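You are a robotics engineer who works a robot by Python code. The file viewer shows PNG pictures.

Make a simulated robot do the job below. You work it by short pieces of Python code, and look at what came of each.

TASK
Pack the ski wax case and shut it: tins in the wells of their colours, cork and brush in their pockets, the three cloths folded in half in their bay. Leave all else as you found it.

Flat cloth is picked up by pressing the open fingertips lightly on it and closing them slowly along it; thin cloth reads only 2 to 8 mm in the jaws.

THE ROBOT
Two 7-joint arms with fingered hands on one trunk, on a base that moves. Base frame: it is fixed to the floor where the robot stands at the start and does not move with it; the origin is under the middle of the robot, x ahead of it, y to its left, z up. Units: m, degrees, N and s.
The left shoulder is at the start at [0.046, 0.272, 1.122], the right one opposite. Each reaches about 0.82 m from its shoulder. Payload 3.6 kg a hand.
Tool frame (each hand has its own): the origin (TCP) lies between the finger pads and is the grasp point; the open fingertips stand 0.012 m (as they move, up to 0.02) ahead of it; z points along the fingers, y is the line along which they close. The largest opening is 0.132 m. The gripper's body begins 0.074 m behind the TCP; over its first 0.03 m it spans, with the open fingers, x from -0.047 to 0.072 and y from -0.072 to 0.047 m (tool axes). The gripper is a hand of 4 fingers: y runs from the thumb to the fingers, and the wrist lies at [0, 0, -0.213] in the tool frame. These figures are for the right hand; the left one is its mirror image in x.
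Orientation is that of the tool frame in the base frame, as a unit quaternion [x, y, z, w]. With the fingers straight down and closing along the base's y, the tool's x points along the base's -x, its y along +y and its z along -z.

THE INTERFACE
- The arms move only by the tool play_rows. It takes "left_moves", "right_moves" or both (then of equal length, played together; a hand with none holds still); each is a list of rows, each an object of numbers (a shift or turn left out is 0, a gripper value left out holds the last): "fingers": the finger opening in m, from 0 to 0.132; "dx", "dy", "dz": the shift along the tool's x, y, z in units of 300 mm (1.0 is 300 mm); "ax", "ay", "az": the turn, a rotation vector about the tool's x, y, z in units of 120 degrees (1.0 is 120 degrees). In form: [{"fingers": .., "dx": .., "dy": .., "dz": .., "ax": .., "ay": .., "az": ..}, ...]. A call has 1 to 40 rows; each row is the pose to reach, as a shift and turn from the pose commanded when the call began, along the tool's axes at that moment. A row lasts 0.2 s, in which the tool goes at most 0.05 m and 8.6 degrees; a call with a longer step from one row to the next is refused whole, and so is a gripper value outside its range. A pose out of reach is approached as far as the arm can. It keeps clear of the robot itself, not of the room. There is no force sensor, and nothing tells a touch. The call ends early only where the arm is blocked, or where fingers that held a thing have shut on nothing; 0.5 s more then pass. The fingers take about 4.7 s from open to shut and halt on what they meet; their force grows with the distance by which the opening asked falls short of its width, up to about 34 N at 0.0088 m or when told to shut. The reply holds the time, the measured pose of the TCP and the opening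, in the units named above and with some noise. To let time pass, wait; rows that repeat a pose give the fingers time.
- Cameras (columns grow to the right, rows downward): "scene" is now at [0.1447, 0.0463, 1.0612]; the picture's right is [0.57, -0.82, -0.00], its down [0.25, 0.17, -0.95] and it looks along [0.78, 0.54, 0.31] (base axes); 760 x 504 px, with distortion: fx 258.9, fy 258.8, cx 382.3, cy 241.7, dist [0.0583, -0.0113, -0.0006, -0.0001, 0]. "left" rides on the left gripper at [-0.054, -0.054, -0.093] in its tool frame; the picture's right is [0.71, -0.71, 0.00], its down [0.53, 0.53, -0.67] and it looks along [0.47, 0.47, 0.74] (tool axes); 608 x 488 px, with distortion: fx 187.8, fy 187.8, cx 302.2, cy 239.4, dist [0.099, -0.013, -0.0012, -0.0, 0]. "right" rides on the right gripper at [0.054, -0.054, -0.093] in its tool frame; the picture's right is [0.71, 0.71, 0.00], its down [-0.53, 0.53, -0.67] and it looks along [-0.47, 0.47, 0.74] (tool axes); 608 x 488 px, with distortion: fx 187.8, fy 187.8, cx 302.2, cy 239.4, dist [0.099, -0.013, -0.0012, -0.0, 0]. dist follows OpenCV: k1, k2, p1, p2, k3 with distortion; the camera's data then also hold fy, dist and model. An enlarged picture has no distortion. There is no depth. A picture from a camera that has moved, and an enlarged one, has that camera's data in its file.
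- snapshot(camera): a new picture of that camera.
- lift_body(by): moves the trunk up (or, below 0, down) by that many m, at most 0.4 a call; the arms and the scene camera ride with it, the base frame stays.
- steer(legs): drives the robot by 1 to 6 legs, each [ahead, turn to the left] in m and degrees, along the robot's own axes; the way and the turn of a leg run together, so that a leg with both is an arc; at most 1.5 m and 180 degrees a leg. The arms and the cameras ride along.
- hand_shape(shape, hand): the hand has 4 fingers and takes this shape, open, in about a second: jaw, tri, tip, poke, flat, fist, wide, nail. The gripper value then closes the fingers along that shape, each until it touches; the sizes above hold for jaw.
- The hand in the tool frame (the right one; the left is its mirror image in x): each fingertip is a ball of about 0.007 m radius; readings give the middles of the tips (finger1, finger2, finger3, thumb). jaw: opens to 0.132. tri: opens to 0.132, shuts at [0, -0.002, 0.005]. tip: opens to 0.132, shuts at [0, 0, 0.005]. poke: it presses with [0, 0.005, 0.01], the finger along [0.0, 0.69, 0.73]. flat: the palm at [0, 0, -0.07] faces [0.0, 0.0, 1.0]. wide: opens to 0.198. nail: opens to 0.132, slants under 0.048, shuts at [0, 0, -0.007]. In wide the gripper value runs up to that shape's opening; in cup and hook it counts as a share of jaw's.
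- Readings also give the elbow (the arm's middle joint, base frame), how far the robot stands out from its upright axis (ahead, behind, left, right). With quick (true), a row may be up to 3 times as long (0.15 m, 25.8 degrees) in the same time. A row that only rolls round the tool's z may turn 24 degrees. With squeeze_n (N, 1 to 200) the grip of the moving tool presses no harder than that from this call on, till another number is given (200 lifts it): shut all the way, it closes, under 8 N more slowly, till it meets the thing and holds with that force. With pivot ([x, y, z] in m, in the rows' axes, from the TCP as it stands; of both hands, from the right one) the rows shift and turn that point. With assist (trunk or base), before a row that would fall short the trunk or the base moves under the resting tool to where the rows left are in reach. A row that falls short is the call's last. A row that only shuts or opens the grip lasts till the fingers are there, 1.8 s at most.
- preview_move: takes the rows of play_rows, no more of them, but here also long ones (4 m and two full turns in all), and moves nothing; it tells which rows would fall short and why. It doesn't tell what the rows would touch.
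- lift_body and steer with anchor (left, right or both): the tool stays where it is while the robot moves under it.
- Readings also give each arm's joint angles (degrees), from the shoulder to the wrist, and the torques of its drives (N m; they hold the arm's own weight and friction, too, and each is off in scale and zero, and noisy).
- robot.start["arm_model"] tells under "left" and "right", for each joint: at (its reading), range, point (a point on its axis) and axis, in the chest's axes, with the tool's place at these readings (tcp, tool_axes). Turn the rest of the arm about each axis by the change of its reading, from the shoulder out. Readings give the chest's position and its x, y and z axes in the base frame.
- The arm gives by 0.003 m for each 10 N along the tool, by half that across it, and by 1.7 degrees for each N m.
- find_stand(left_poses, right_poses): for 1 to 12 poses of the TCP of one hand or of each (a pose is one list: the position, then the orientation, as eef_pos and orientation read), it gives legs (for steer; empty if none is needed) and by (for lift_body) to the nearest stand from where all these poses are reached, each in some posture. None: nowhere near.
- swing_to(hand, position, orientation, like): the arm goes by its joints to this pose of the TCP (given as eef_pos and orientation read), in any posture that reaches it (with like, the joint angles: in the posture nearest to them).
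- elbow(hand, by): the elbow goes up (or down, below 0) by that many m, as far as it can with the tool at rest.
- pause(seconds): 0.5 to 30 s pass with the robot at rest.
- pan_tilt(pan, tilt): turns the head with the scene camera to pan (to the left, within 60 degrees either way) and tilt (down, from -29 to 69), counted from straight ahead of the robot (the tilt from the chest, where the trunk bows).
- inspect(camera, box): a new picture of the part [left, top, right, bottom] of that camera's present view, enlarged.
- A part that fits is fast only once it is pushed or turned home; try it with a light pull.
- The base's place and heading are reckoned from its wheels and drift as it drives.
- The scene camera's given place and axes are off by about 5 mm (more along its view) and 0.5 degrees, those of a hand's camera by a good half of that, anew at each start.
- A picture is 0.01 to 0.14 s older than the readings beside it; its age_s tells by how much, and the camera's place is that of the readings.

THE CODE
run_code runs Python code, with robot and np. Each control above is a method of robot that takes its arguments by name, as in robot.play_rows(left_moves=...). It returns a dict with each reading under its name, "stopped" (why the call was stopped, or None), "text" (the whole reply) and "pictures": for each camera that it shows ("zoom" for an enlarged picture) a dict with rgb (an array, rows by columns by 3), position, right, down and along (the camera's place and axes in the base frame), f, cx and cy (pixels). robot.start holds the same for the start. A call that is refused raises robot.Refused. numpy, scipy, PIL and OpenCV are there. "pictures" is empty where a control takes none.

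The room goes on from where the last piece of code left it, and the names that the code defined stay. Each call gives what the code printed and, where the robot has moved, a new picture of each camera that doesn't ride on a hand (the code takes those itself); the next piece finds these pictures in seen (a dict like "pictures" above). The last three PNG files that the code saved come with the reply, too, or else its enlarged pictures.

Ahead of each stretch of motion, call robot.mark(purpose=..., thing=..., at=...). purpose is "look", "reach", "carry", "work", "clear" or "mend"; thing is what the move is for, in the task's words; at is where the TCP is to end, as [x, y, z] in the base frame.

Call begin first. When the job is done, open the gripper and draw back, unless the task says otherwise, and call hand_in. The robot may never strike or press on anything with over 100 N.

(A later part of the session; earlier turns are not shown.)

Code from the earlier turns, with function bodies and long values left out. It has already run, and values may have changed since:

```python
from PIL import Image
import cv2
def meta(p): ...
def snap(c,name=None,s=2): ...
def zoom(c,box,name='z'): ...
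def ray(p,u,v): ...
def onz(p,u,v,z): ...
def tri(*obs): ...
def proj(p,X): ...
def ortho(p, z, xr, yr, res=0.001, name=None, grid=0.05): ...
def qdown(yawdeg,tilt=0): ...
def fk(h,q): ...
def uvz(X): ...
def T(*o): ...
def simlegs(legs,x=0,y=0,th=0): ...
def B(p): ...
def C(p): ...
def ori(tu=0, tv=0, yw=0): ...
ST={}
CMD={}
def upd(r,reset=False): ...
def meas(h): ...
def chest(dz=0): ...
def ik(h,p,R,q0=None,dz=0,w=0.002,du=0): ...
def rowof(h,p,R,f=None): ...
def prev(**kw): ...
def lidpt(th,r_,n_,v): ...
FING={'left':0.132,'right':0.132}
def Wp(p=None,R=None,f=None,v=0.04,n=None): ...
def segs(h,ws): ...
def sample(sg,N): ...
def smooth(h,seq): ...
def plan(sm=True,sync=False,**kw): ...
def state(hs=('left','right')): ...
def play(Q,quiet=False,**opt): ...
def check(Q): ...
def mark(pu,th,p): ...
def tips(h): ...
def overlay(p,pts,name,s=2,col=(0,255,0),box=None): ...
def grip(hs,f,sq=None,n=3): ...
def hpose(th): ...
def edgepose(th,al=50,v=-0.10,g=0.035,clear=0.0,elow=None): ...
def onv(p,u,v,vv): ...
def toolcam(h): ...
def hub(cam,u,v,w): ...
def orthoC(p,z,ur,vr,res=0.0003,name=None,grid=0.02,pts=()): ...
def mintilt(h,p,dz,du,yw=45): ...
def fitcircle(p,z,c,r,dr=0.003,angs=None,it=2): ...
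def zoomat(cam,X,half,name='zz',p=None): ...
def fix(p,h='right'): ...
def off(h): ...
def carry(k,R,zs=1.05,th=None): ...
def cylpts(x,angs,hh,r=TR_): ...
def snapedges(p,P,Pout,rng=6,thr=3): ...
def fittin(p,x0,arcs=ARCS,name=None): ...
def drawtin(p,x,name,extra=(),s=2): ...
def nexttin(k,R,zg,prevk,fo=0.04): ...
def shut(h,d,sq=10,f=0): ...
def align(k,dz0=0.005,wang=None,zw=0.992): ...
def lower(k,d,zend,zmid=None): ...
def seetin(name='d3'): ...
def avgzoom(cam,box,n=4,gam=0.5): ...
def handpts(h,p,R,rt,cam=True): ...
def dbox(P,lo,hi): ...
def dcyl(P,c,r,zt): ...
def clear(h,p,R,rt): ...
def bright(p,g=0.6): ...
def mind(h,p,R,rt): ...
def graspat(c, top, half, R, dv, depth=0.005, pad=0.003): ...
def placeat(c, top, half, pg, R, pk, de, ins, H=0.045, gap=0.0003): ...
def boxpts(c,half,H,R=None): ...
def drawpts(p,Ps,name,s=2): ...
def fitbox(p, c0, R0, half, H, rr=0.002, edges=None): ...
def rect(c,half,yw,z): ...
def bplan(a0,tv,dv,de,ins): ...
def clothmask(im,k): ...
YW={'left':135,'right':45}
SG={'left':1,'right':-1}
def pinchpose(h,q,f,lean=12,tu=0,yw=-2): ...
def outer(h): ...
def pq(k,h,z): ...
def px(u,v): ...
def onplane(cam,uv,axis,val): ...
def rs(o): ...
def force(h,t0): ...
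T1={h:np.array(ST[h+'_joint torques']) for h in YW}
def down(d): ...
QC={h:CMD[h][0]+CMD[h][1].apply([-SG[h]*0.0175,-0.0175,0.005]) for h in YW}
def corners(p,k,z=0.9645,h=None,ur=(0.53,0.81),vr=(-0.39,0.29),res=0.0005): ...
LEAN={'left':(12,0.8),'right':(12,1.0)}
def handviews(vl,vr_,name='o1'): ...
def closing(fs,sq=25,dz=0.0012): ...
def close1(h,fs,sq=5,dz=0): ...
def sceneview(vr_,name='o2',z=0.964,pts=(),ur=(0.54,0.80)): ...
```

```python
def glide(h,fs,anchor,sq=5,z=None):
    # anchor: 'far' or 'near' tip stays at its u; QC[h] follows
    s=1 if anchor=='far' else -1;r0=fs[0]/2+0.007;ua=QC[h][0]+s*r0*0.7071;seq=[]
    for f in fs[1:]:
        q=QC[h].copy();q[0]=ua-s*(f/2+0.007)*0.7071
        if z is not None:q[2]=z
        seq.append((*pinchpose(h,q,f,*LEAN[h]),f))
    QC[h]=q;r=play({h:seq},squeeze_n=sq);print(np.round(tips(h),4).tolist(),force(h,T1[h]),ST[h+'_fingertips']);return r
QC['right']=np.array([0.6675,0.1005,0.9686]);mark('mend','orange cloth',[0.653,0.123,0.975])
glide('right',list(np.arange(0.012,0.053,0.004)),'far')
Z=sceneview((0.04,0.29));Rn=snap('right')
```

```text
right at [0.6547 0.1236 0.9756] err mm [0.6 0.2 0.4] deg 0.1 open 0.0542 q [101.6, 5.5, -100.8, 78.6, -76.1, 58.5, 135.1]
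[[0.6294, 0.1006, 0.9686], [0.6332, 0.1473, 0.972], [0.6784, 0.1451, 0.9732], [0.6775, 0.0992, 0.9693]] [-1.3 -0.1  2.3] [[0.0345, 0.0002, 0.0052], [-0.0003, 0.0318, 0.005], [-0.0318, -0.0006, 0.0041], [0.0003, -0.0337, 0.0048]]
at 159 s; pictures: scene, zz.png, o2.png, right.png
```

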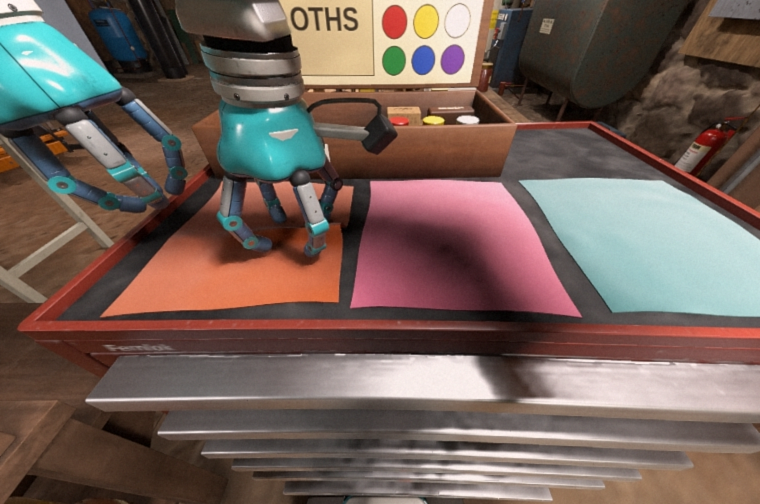

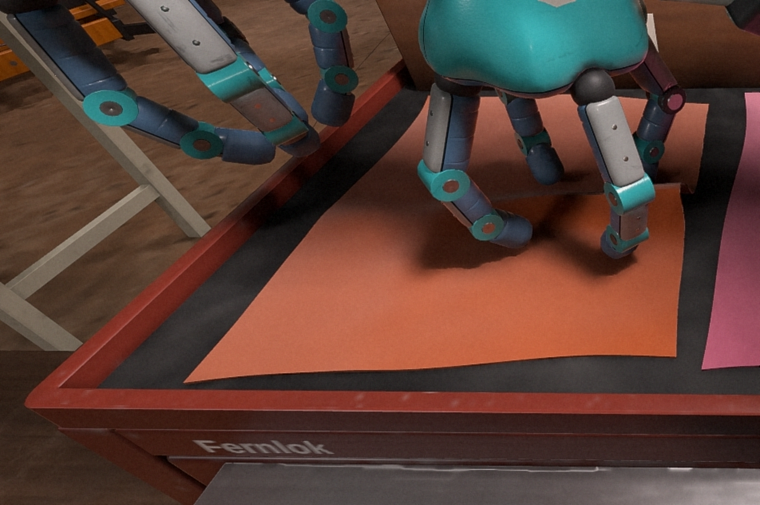

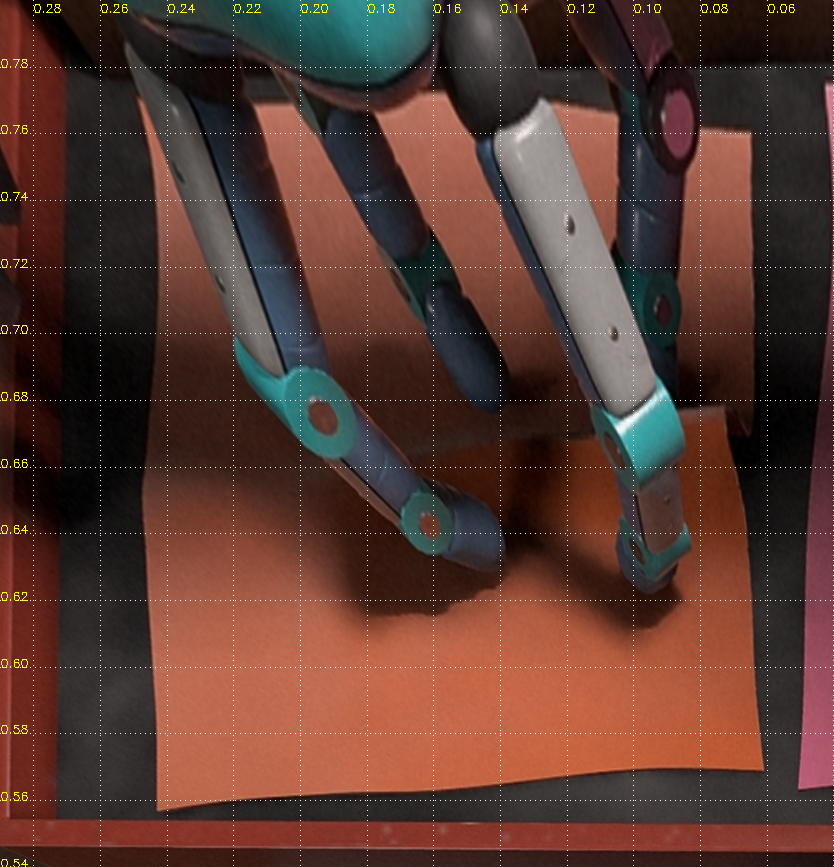

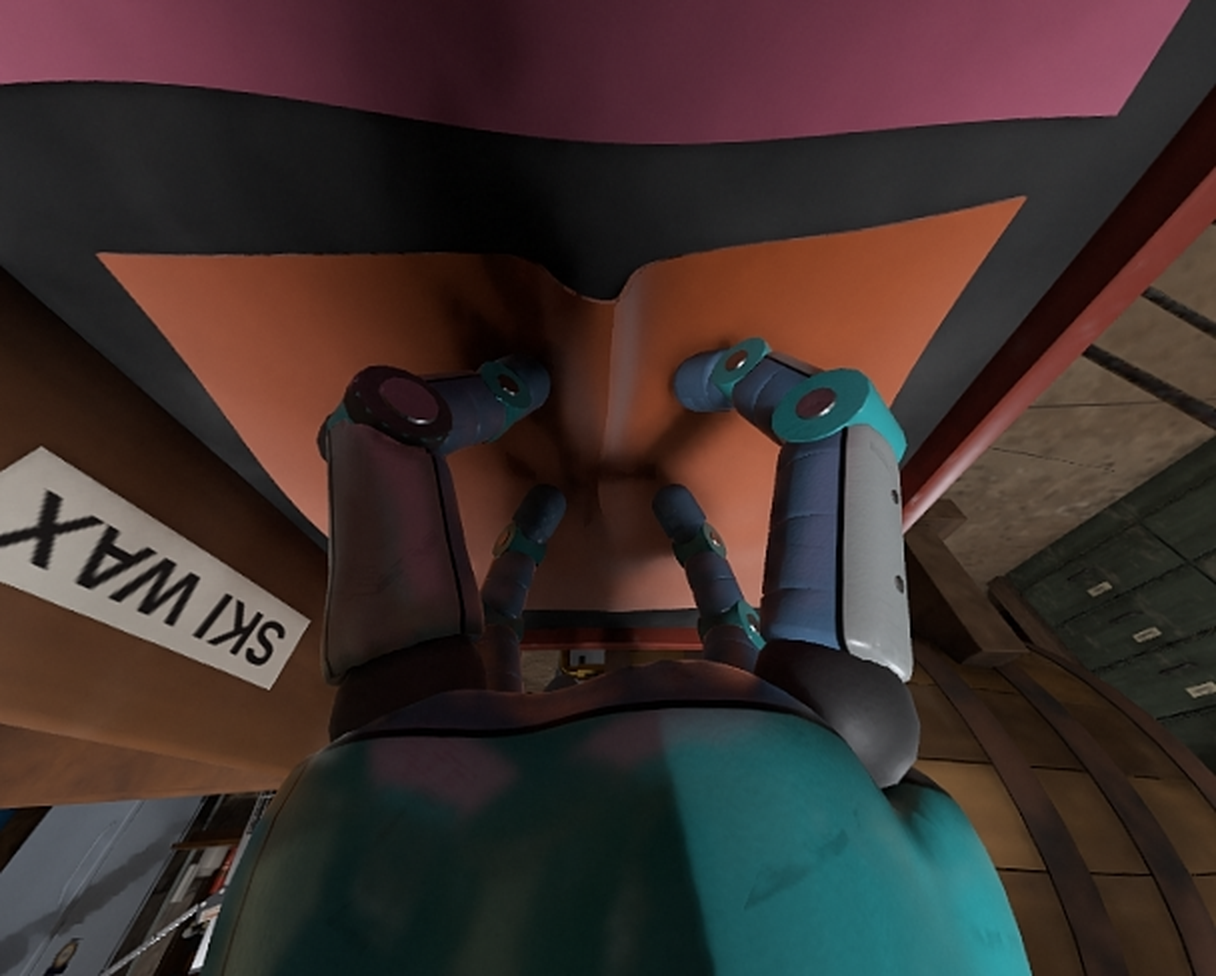

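```python
def edgeprofile(h,v0,ur=(0.54,0.80),zr=(0.955,1.01),name='o1',box=[30,70,580,230]):
    p=fix(avgzoom(h,box,2,0.7),h);res=0.0002
    us=np.arange(ur[0],ur[1],res);zs=np.arange(zr[1],zr[0],-res);ZZ,UU=np.meshgrid(zs,us,indexing='ij')
    vv=np.interp(UU,*v0) if isinstance(v0,tuple) else np.full(UU.shape,v0)
    uv=proj(p,B(np.stack([UU.ravel(),vv.ravel(),ZZ.ravel()],-1))).reshape(*UU.shape,2).astype(np.float32)
    g=cv2.remap(p['rgb'],uv[...,0],uv[...,1],cv2.INTER_CUBIC)
    for x in np.arange(np.ceil(ur[0]/0.01)*0.01,ur[1]-1e-6,0.01):
        c_=int(round((x-ur[0])/res));g[::5,c_:c_+1]=255;cv2.putText(g,'%.2f'%x,(c_,12),0,0.4,(255,255,0),1)
    for z in np.arange(0.96,zr[1]-1e-6,0.01):
        r_=int(round((zr[1]-z)/res));g[r_:r_+1,::5]=255;cv2.putText(g,'%.2f'%z,(0,r_),0,0.4,(255,255,0),1)
    Image.fromarray(g).save(name+'.png')
edgeprofile('right',([0.57,0.63,0.69,0.765],[0.0655,0.0695,0.069,0.0695]))
zoom('right',[240,110,370,215],'d2');
```

```text
at 159 s; pictures: zz.png, o1.png, d2.png
```

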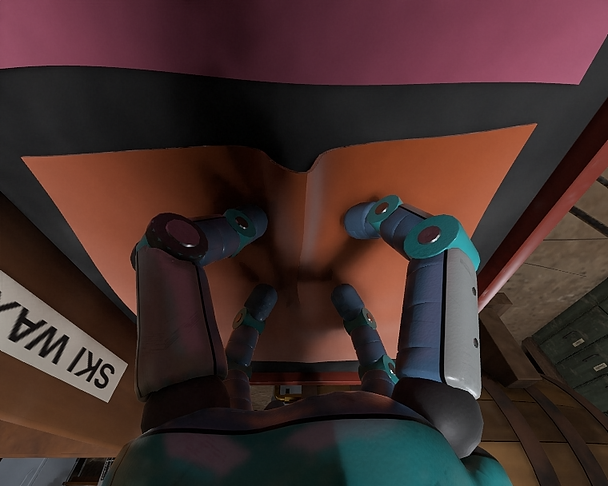

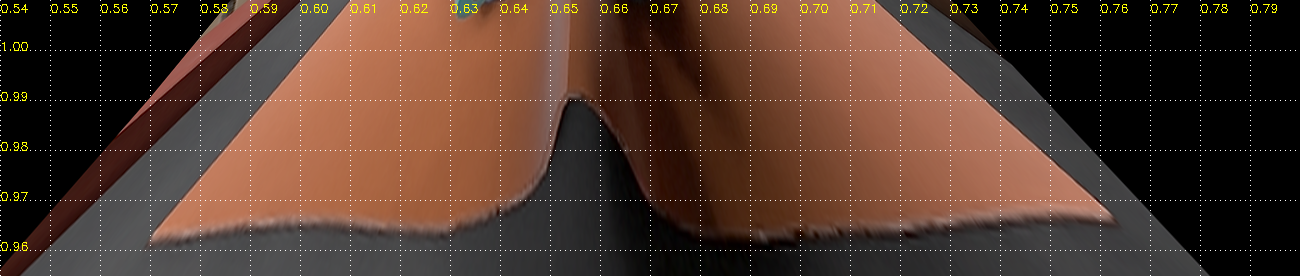

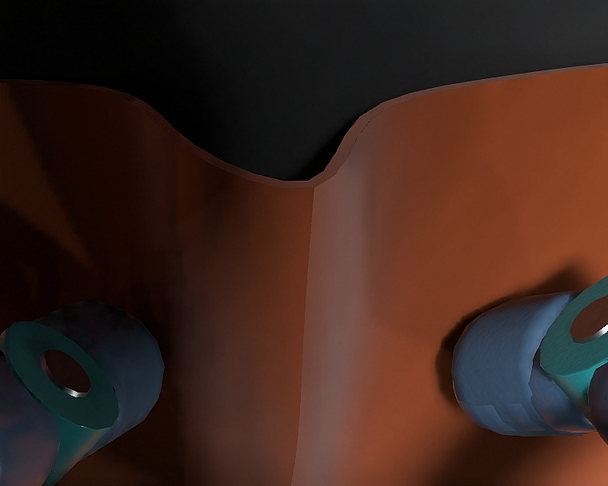

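```python
h='right';p,R=CMD[h];LEAN[h]=(3,-1.5);QC[h]=np.array([0.6635,0.099,0.9692]);f0=0.054
pb,Rb=pinchpose(h,QC[h],f0,*LEAN[h])
mark('mend','orange cloth',pb)
play(plan(right=[Wp(p+[0,0,0.007],v=0.005),Wp(pb+[0,0,0.007],Rb,f0,v=0.006),Wp(pb,v=0.004)]),squeeze_n=5)
print(np.round(tips(h),4).tolist(),force(h,T1[h]))
glide(h,[0.054,0.051,0.048,0.045,0.042,0.039,0.036,0.033],'near',sq=9)
edgeprofile('right',([0.57,0.63,0.69,0.765],[0.0655,0.0695,0.069,0.0695]));D6=zoom('scene',[100,130,380,320],'d6')
```

```text
STOPPED: stopped in row 2 (right hand): the held thing left the tool; the commanded pose is now the measured one []
right at [0.655  0.1237 0.979 ] err mm [-9.5  0.9  3.6] deg 2.2 open 0.0514 q [101.8, 5.8, -100.5, 78.8, -75.9, 58.7, 135.0]
[[0.6313, 0.1019, 0.9726], [0.6335, 0.1474, 0.9755], [0.6787, 0.1452, 0.9766], [0.6771, 0.1006, 0.9727]] [-1.6  1.2 -0. ]
right at [0.6571 0.1154 0.975 ] err mm [ 0.3  0.1 -0. ] deg 0.3 open 0.033 q [100.6, 6.4, -100.4, 77.8, -74.4, 60.1, 132.6]
[[0.6395, 0.1003, 0.9701], [0.6408, 0.1329, 0.9712], [0.6742, 0.1317, 0.9702], [0.673, 0.099, 0.9688]] [-0.8  2.3  0.4] [[0.0233, 0.0007, 0.0045], [0.0001, 0.0236, 0.0051], [-0.0235, 0.0, 0.0053], [-0.0003, -0.0231, 0.0049]]
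at 161 s; pictures: scene, zz.png, o1.png, d6.png
```

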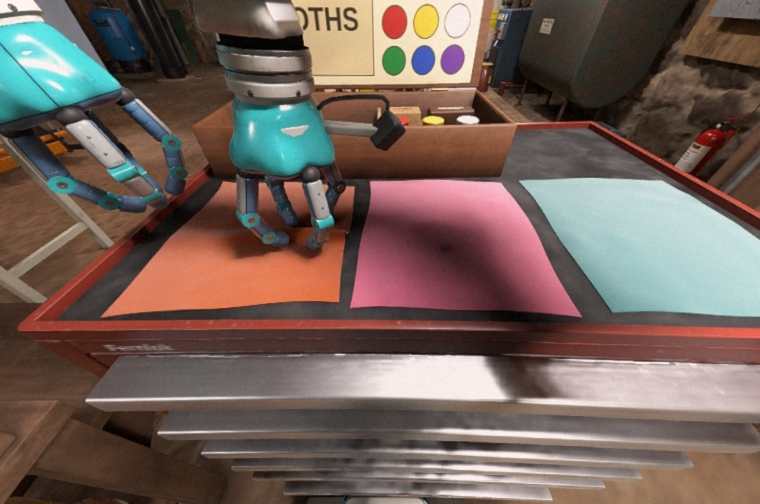

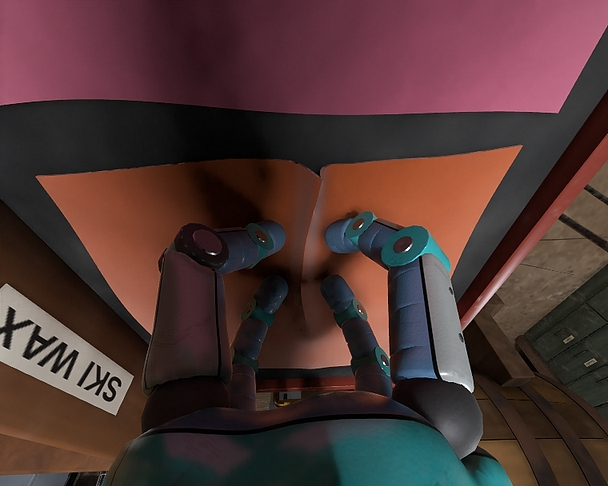

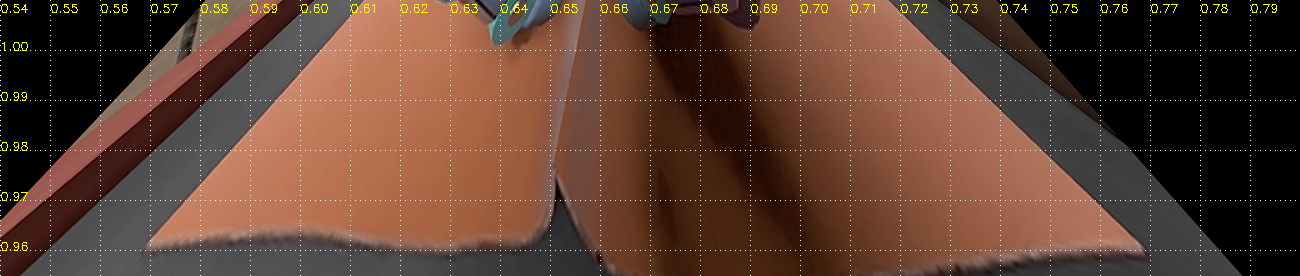

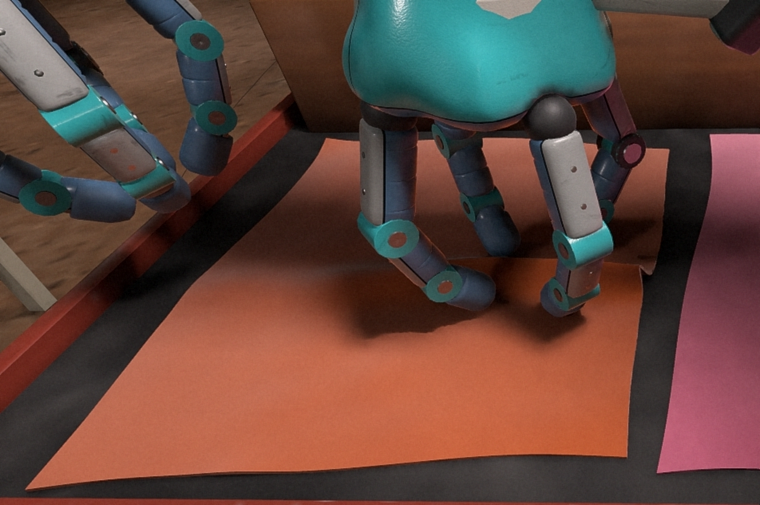

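```python
h='right';QC[h][2]=0.9686
mark('work','orange cloth',[0.65,0.105,0.974])
r=glide(h,[0.033,0.03,0.027,0.024,0.021,0.018,0.015,0.012],'near',sq=9)
if not r['stopped']:
    QC[h][0]+=0.001;close1(h,[0.008,0.004,0,0],sq=9,dz=0.0005)
D2=zoom('right',[200,110,410,290],'d2');Z=sceneview((0.04,0.29))
```

```text
right at [0.6498 0.1073 0.9744] err mm [ 0.7 -0.6  0.3] deg 0.3 open 0.0168 q [101.0, 7.8, -101.0, 81.3, -75.3, 59.0, 134.7]
[[0.6387, 0.0971, 0.9687], [0.6384, 0.1189, 0.9702], [0.6615, 0.1176, 0.9701], [0.6586, 0.0982, 0.9687]] [-0.3  1.   0.4] [[0.0152, -0.0002, 0.0054], [0.0005, 0.016, 0.0051], [-0.0155, -0.0007, 0.0046], [-0.0001, -0.0129, 0.005]]
right at [0.6503 0.1055 0.9734] err mm [ 0.3  0.4 -0. ] deg 0.1 open 0.0157 q [100.9, 8.1, -101.1, 81.5, -75.4, 58.9, 134.6]
[[0.644, 0.1014, 0.9712], [0.6444, 0.1125, 0.9714], [0.6564, 0.1117, 0.9698], [0.657, 0.0976, 0.9697]] [-0.   0.3  0.4] [[0.0074, 0.0012, 0.0021], [-0.0004, 0.0091, 0.0025], [-0.0086, 0.0002, 0.0038], [0.0005, -0.0105, 0.0031]]
at 164 s; pictures: scene, d2.png, zz.png, o2.png
```

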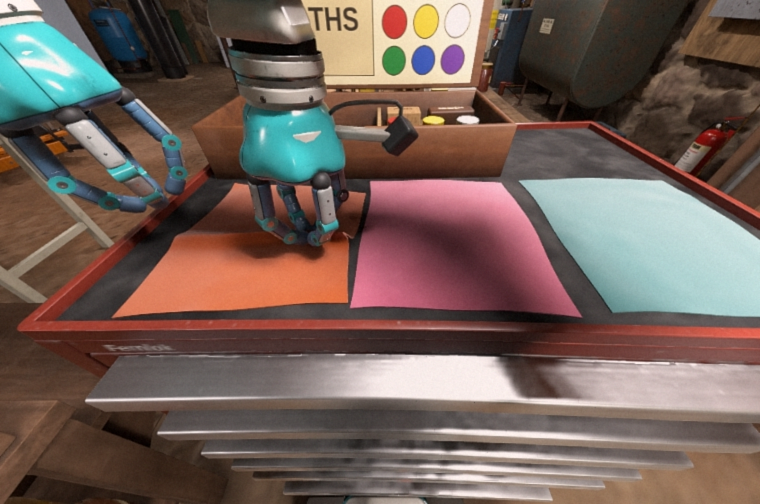

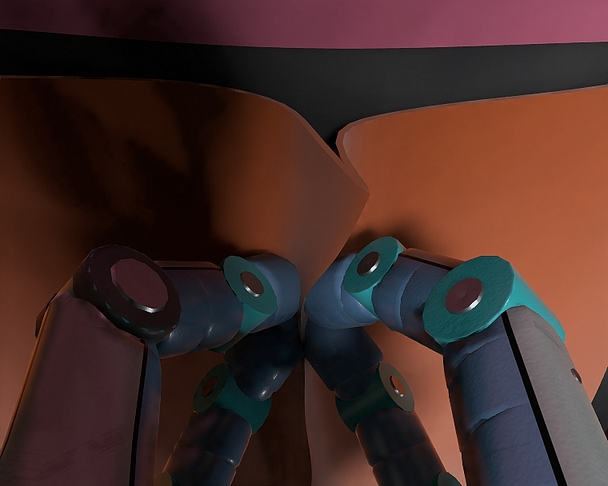

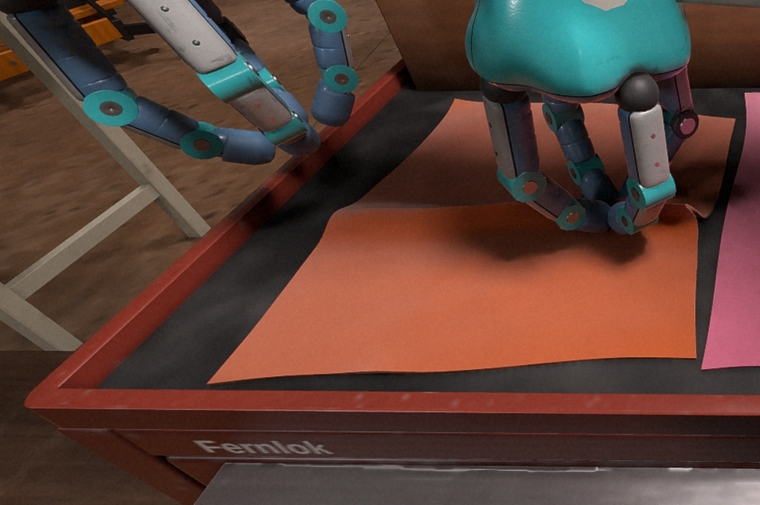

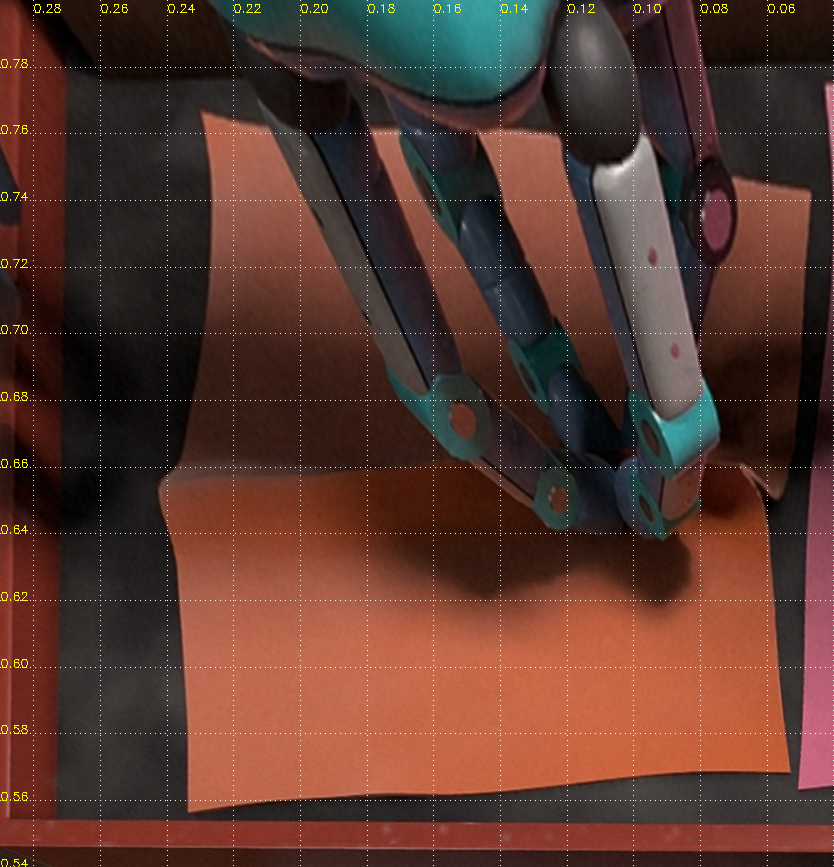

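```python
LEAN['left']=(7,0);QC['left']=np.array([0.654,0.222,0.995]);fl=0.05
pl,Rl=pinchpose('left',QC['left'],fl,*LEAN['left']);p,R=CMD['right']
Q=plan(sync=True,left=[Wp(pl,Rl,fl,v=0.015)],right=[Wp(p+[0,0,0.016],ori(-1,7,43))])
if check(Q):
    mark('reach','orange cloth',pl);play(Q)
Ln=snap('left');D6=zoom('scene',[100,130,380,320],'d6');edgeprofile('left',0.245)
```

```text
preview(8): every row is in reach
left at [0.6535 0.1999 1.0028] err mm [ 0.3 -0.3  0.1] deg 0.1 open 0.051 q [90.8, 58.0, -100.0, 120.4, -89.7, 57.8, 121.3]
right at [0.6501 0.1054 0.9898] err mm [0.1 0.3 0.4] deg 0.2 open 0.0157 q [101.5, 11.7, -99.8, 85.8, -76.2, 56.2, 135.6]
at 167 s; pictures: scene, d6.png, zz.png, o1.png
```

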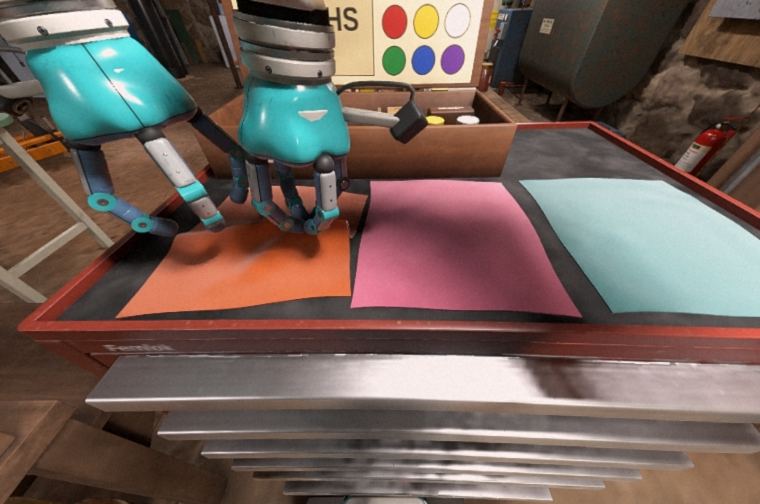

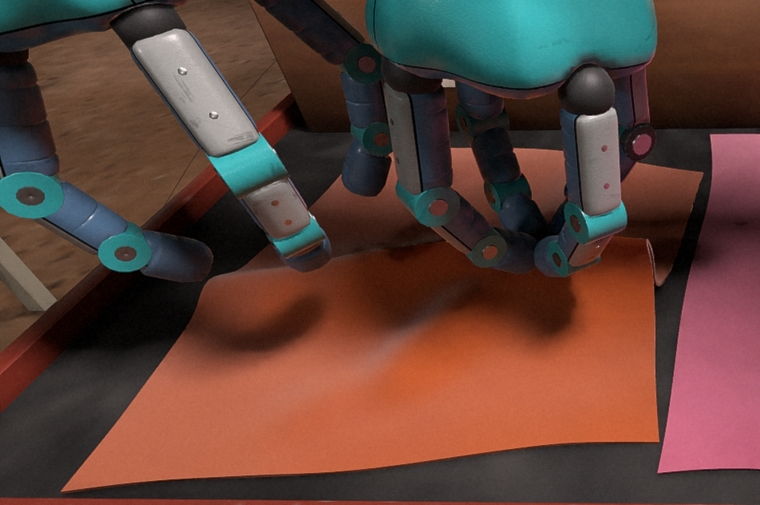

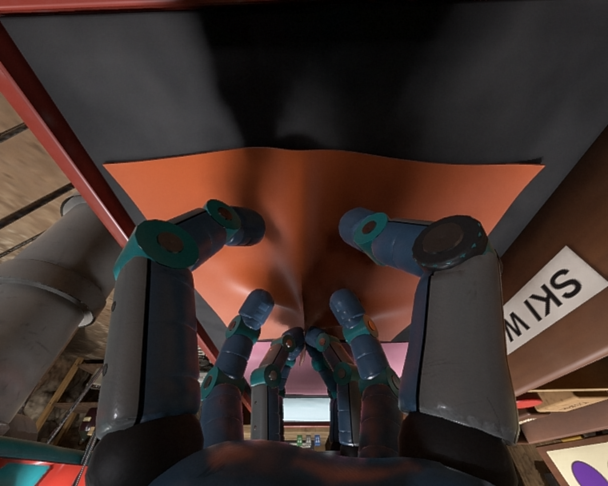

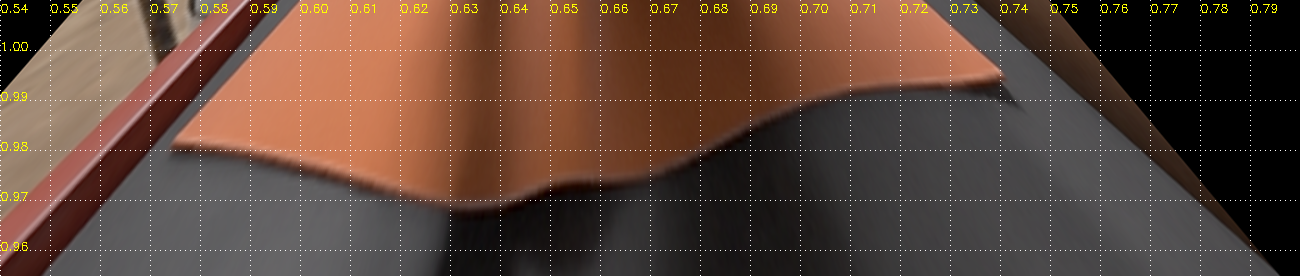

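```python
h='left';LEAN[h]=(6,0);QC[h]=np.array([0.656,0.219,0.9662]);fl=0.062
pl,Rl=pinchpose(h,QC[h],fl,*LEAN[h])
Q=plan(left=[Wp(pl+[0,0,0.01],Rl,fl,v=0.01),Wp(pl,v=0.004)])
if check(Q):
    mark('reach','orange cloth',pl);play(Q,squeeze_n=9)
print(np.round(tips(h),4).tolist(),force(h,T1[h]))
mark('work','orange cloth',QC[h])
close1(h,list(np.arange(0.059,0.03,-0.003)),sq=9,dz=0.0006)
D1=zoom('left',[130,90,480,300],'d1');D6=zoom('scene',[100,130,380,320],'d6')
```

```text
preview(7): every row is in reach
left at [0.6551 0.1928 0.9744] err mm [-0.   0.   0.4] deg 0.3 open 0.0616 q [88.2, 54.1, -101.3, 117.8, -93.4, 57.0, 123.3]
[[0.6306, 0.2189, 0.9662], [0.628, 0.1675, 0.9719], [0.6801, 0.1653, 0.9719], [0.6811, 0.2181, 0.9671]] [-0.3 -0.3  1.2]
STOPPED: stopped in row 3 (left hand): the held thing left the tool; the commanded pose is now the measured one []
left at [0.6548 0.1955 0.9735] err mm [-0.6 -7.8  1.2] deg 0.3 open 0.0533 q [89.1, 54.4, -102.5, 118.0, -93.1, 56.0, 123.0]
[[0.6333, 0.2178, 0.9667], [0.6316, 0.173, 0.971], [0.6764, 0.1716, 0.9715], [0.6785, 0.2172, 0.9667]] [ 0.6 -1.7 -2. ] [[-0.0314, 0.0, 0.0045], [0.0003, 0.0321, 0.0049], [0.032, 0.0004, 0.0044], [0.0, -0.0326, 0.0044]]
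at 169 s; pictures: scene, d1.png, d6.png
```

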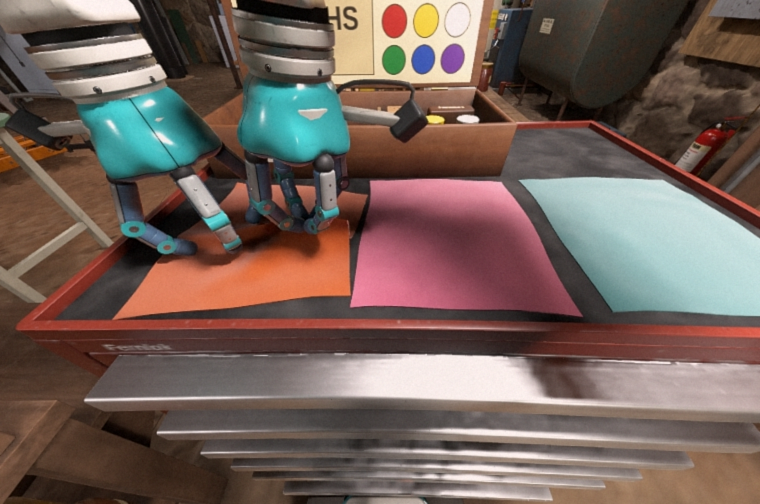

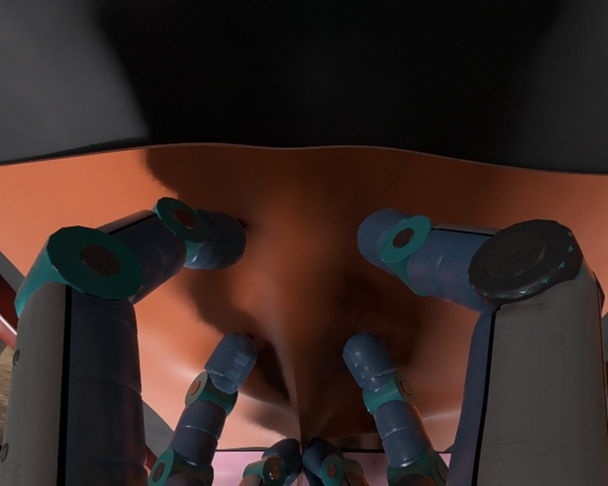

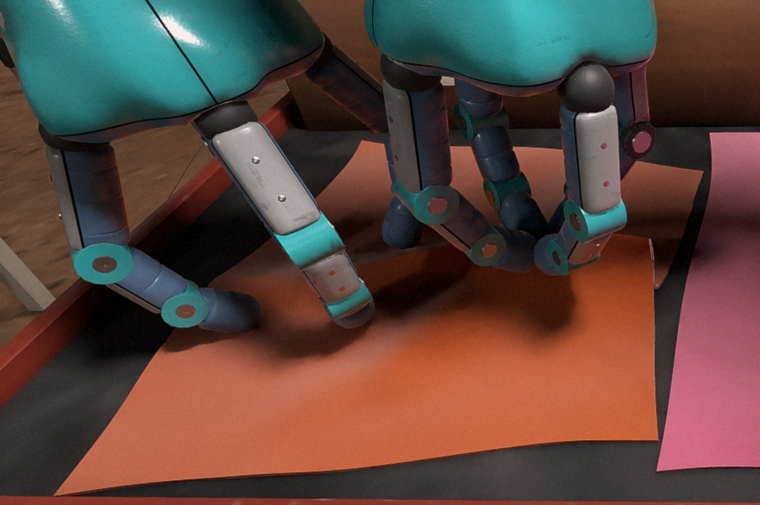

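```python
import inspect as _ins
print(FING,QC,LEAN)
state()
```

```text
{'left': np.float64(0.03199999999999997), 'right': np.float64(0.0)} {'left': array([0.656 , 0.219 , 0.9656]), 'right': array([0.6496509, 0.099    , 0.9681   ])} {'left': (6, 0), 'right': (3, -1.5)}
left at [0.6548 0.1955 0.9735] err mm [0. 0. 0.] deg 0.0 open 0.0533 q [89.1, 54.4, -102.5, 118.0, -93.1, 56.0, 123.0]
right at [0.6498 0.1053 0.9898] err mm [-0.2  0.2  0.4] deg 0.2 open 0.0155 q [101.6, 11.8, -99.7, 85.9, -76.1, 56.2, 135.7]
at 169 s; pictures: none, as the robot has not moved
```

```python
FING['left']=0.0533
print(np.round(tips('left'),4).tolist(),force('left',T1['left']),ST['left_fingertips'])
print(np.round(tips('right'),4).tolist())
handviews((0.10,0.28),(0.02,0.20),'o1')
edgeprofile('left',0.24,name='o2')
sceneview((0.0,0.30),'o3');
```

```text
[[0.6333, 0.2178, 0.9667], [0.6316, 0.173, 0.971], [0.6764, 0.1716, 0.9715], [0.6785, 0.2172, 0.9667]] [ 0.6 -1.7 -2. ] [[-0.0314, 0.0, 0.0045], [0.0003, 0.0321, 0.0049], [0.032, 0.0004, 0.0044], [0.0, -0.0326, 0.0044]]
[[0.6435, 0.1014, 0.9873], [0.6438, 0.1124, 0.9883], [0.6559, 0.1117, 0.9866], [0.6565, 0.0977, 0.9856]]
at 169 s; pictures: o2.png, zz.png, o3.png
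```

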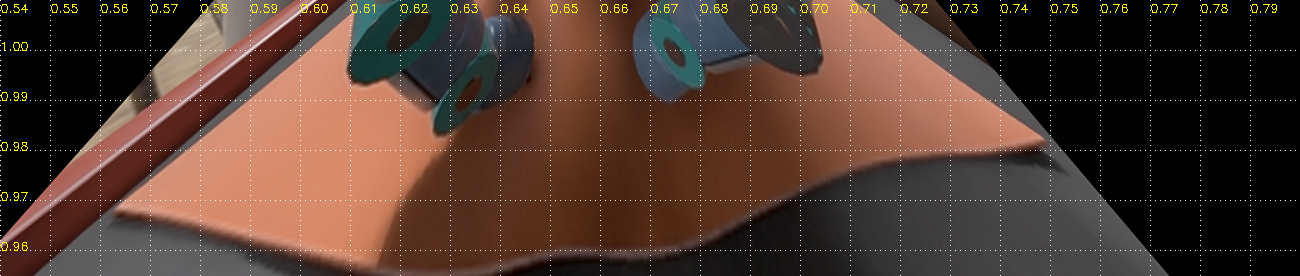

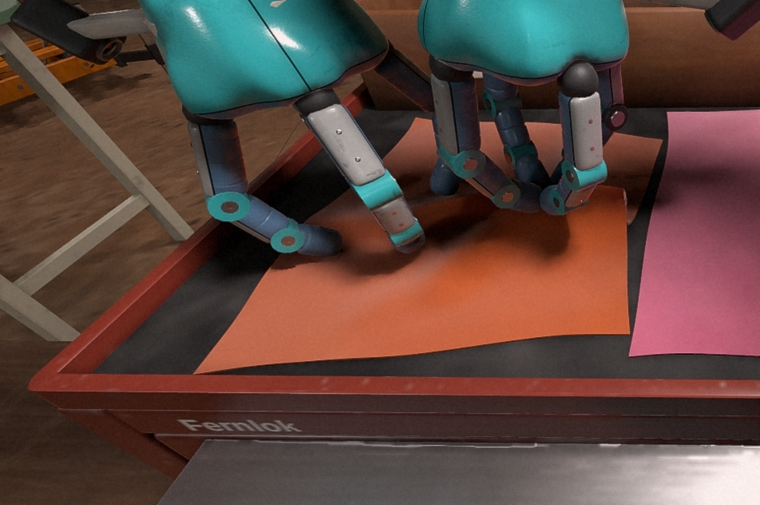

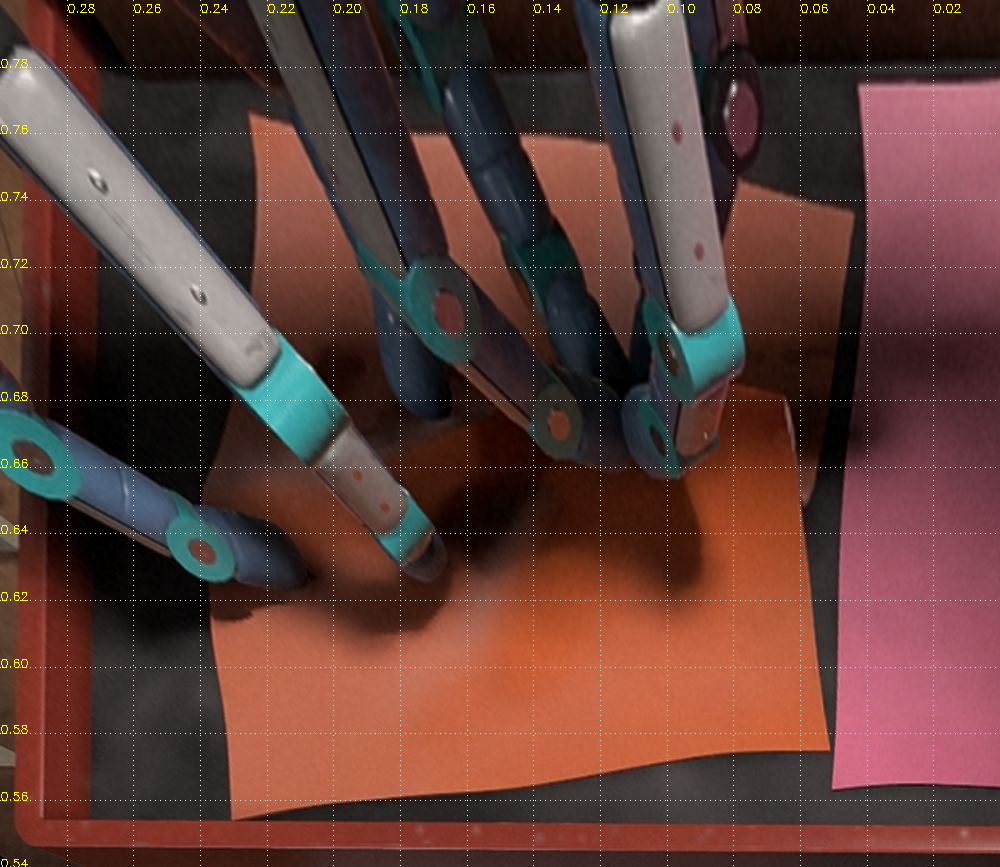

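```python
QC['left']=np.array([0.656,0.218,0.9658])
mark('reach','orange cloth',pinchpose('left',QC['left'],0.004,*LEAN['left'])[0])
close1('left',np.linspace(0.048,0.0,10),sq=9)
print(ST['left_opening'])
edgeprofile('left',0.235,name='o2')
sceneview((0.0,0.30),'o3');
```

```text
left at [0.6554 0.2112 0.9716] err mm [-0.4 -1.   0.2] deg 0.2 open 0.0163 q [88.3, 57.0, -102.9, 118.5, -93.2, 55.6, 120.8]
[[0.6504, 0.2152, 0.9697], [0.6484, 0.2047, 0.9693], [0.6615, 0.2044, 0.9689], [0.6636, 0.2176, 0.9682]] [ 0.7 -4.4 -0.9] [[-0.0064, 0.0008, 0.0015], [-0.0002, 0.0094, 0.003], [0.0089, 0.0, 0.0034], [0.0007, -0.0106, 0.0027]]
0.0163
at 172 s; pictures: scene, o2.png, zz.png, o3.png
```

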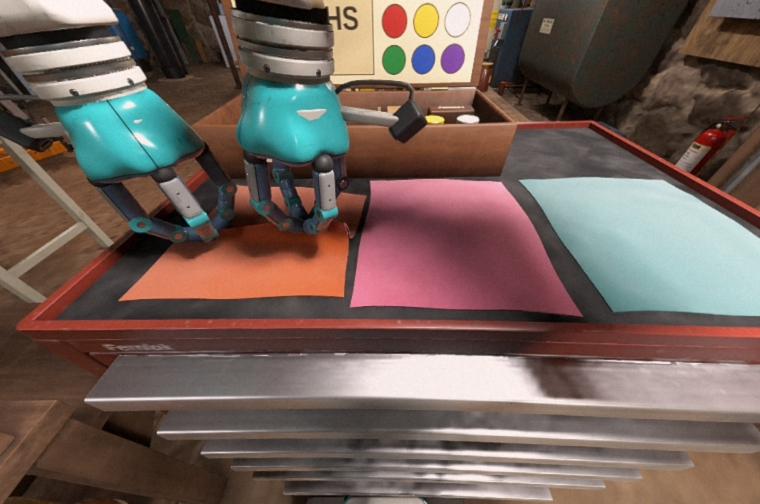

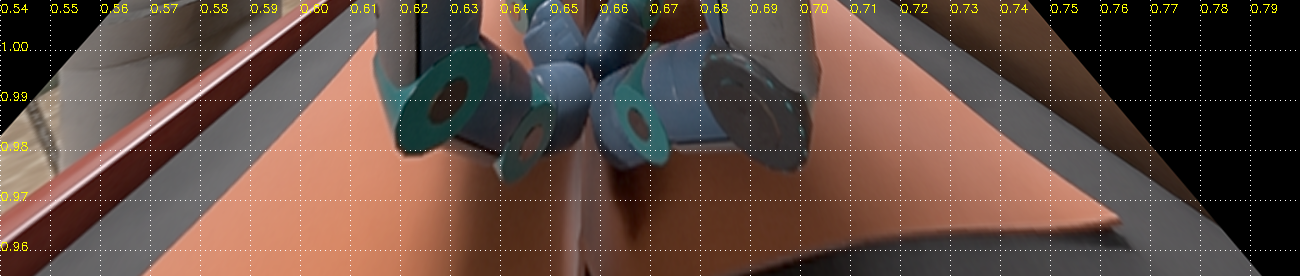

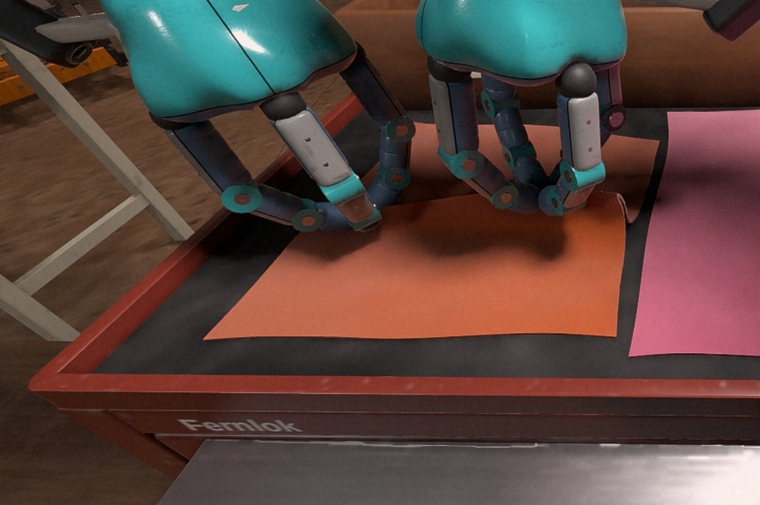

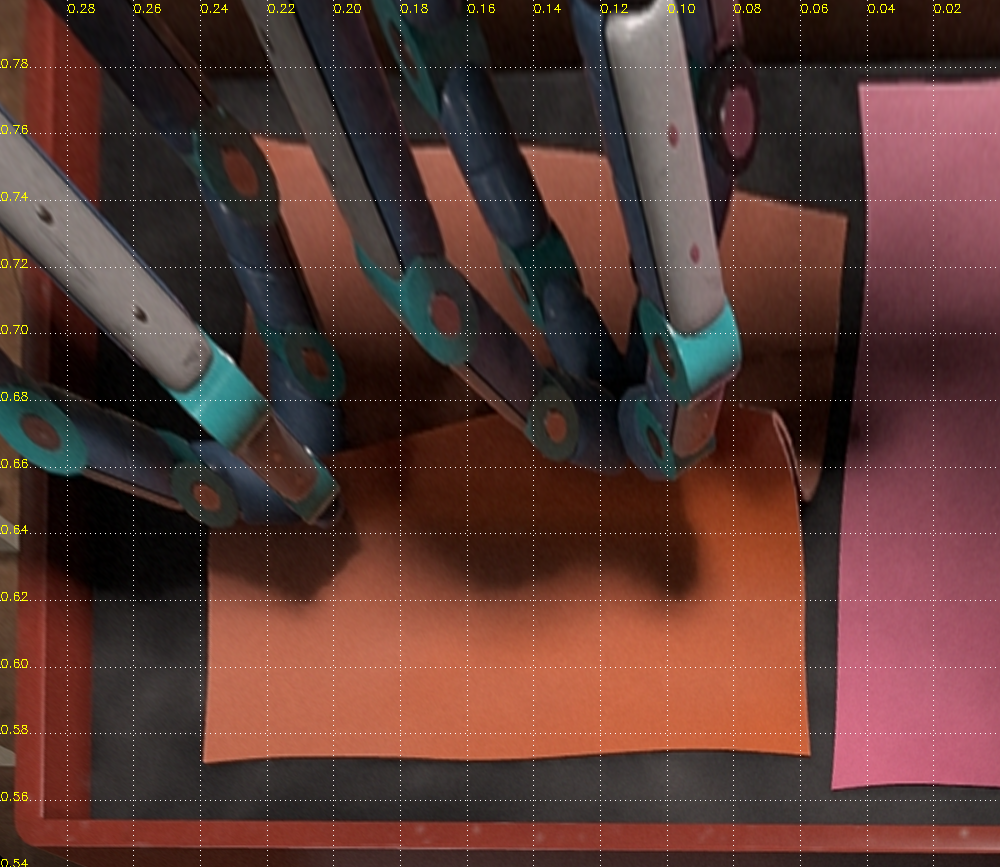

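```python
pl,Rl=CMD['left'];pr,Rr=CMD['right'];print(pl,pr,FING)
RL1=ori(10,-6,135);RR1=ori(10,6,45)
print(SG,YW)
Q=plan(sync=True,left=[Wp([0.655,0.211,1.01],Rl,v=0.012),Wp([0.66,0.211,1.08],Rl,v=0.025),Wp([0.732,0.207,1.165],RL1,v=0.03)],
 right=[Wp([0.652,0.104,1.012],Rr,v=0.012),Wp([0.658,0.102,1.082],Rr,v=0.025),Wp([0.73,0.096,1.167],RR1,v=0.03)])
if check(Q):
    mark('carry','orange cloth',[0.73,0.15,1.166]);r=play(Q,squeeze_n=9)
    a=robot.snapshot(camera='left')['pictures']['left'];b=robot.snapshot(camera='right')['pictures']['right']
    Image.fromarray(np.hstack([a['rgb'],b['rgb']])).save('o1.png')
```

```text
[0.6557779  0.2121974  0.97143742] [0.65000811 0.10508987 0.98941845] {'left': np.float64(0.0), 'right': np.float64(0.0)}
{'left': 1, 'right': -1} {'left': 135, 'right': 45}
preview(12): every row is in reach
left at [0.7312 0.2058 1.1653] err mm [-0.8 -1.2  0.3] deg 0.3 open 0.015 q [106.1, 63.3, -91.3, 110.5, -75.5, 70.3, 111.2]
right at [0.7298 0.0975 1.1682] err mm [-0.2  1.5  1.2] deg 0.2 open 0.0154 q [115.8, 19.8, -90.7, 78.0, -69.8, 71.0, 123.6]
at 176 s; pictures: scene, o1.png
```

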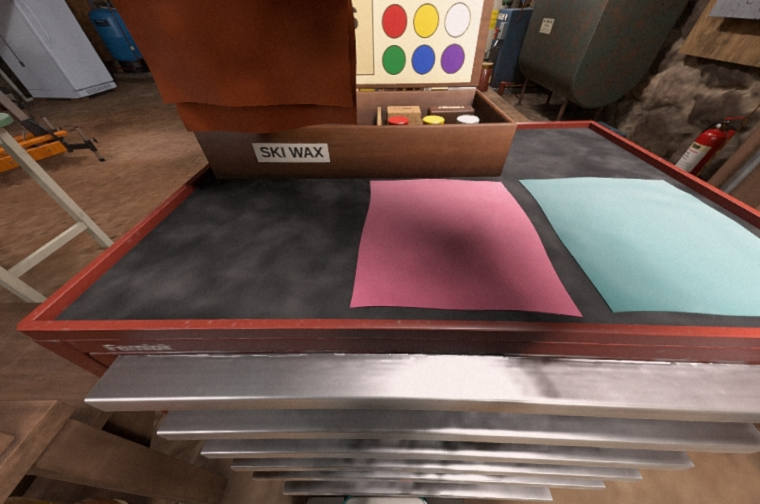

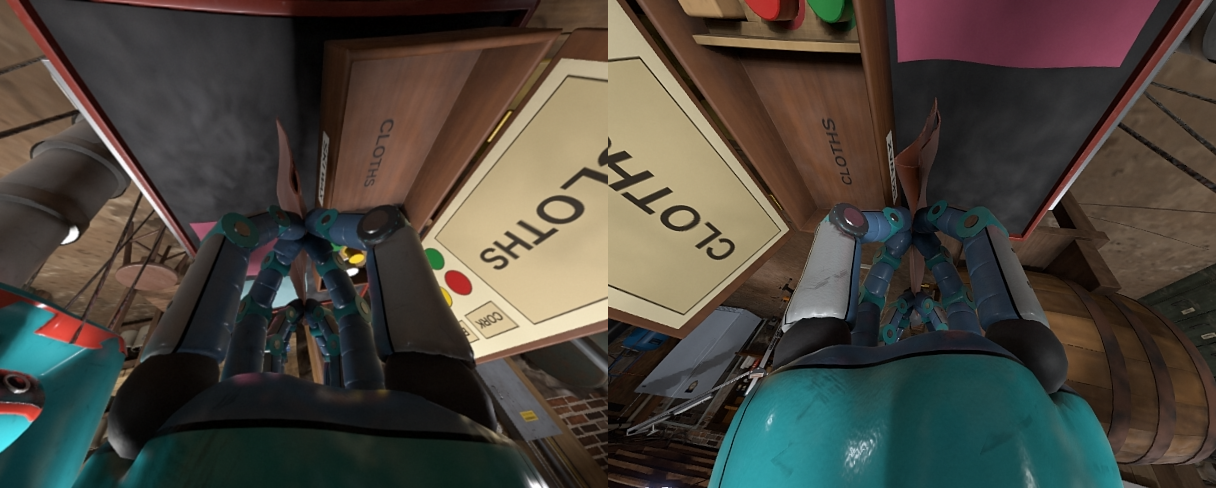

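```python
def frontview(u0,vr=(0.0,0.30),zr=(0.98,1.20),name='o2',p=None,res=0.0003,gam=0.6):
    if p is None:
        s=robot.snapshot(camera='scene')['pictures']['scene'];uv=proj(s,B([[u0,v,z] for v in vr for z in zr]));lo=np.maximum(uv.min(0)-5,0);hi=np.minimum(uv.max(0)+5,[760,504])
        p=avgzoom('scene',[int(lo[0]),int(lo[1]),int(hi[0]),int(hi[1])],2,gam)
    vs=np.arange(vr[1],vr[0],-res);zs=np.arange(zr[1],zr[0],-res);ZZ,VV=np.meshgrid(zs,vs,indexing='ij')
    uv=proj(p,B(np.stack([np.full(VV.size,u0),VV.ravel(),ZZ.ravel()],-1))).reshape(*VV.shape,2).astype(np.float32)
    g=cv2.remap(p['rgb'],uv[...,0],uv[...,1],cv2.INTER_CUBIC)
    for x in np.arange(np.ceil(vr[0]/0.02)*0.02,vr[1]-1e-6,0.02):
        c_=int(round((vr[1]-x)/res));g[::5,c_:c_+1]=255;cv2.putText(g,'%.2f'%x,(c_,12),0,0.4,(255,255,0),1)
    for z in np.arange(np.ceil(zr[0]/0.01)*0.01,zr[1]-1e-6,0.01):
        r_=int(round((zr[1]-z)/res));g[r_:r_+1,::5]=255;cv2.putText(g,'%.2f'%z,(0,r_),0,0.4,(255,255,0),1)
    Image.fromarray(g).save(name+'.png')
print(C(seen['scene']['position']))
frontview(0.727,zr=(1.02,1.18))
la=avgzoom('left',[200,80,400,260],2,0.7);ra=avgzoom('right',[200,80,400,260],2,0.7)
Image.fromarray(np.hstack([la['rgb'],ra['rgb']])).save('o1.png')
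print(np.round(tips('left'),4).tolist(),np.round(tips('right'),4).tolist())
```

```text
[0.44070076 0.02334048 1.1479    ]
[[0.7265, 0.2096, 1.1625], [0.7262, 0.199, 1.1625], [0.7379, 0.1993, 1.1637], [0.7396, 0.2126, 1.1633]] [[0.7242, 0.0934, 1.1647], [0.7241, 0.1045, 1.1654], [0.7362, 0.104, 1.1661], [0.7374, 0.09, 1.1656]]
at 176 s; pictures: o2.png, zz.png, o1.png
```

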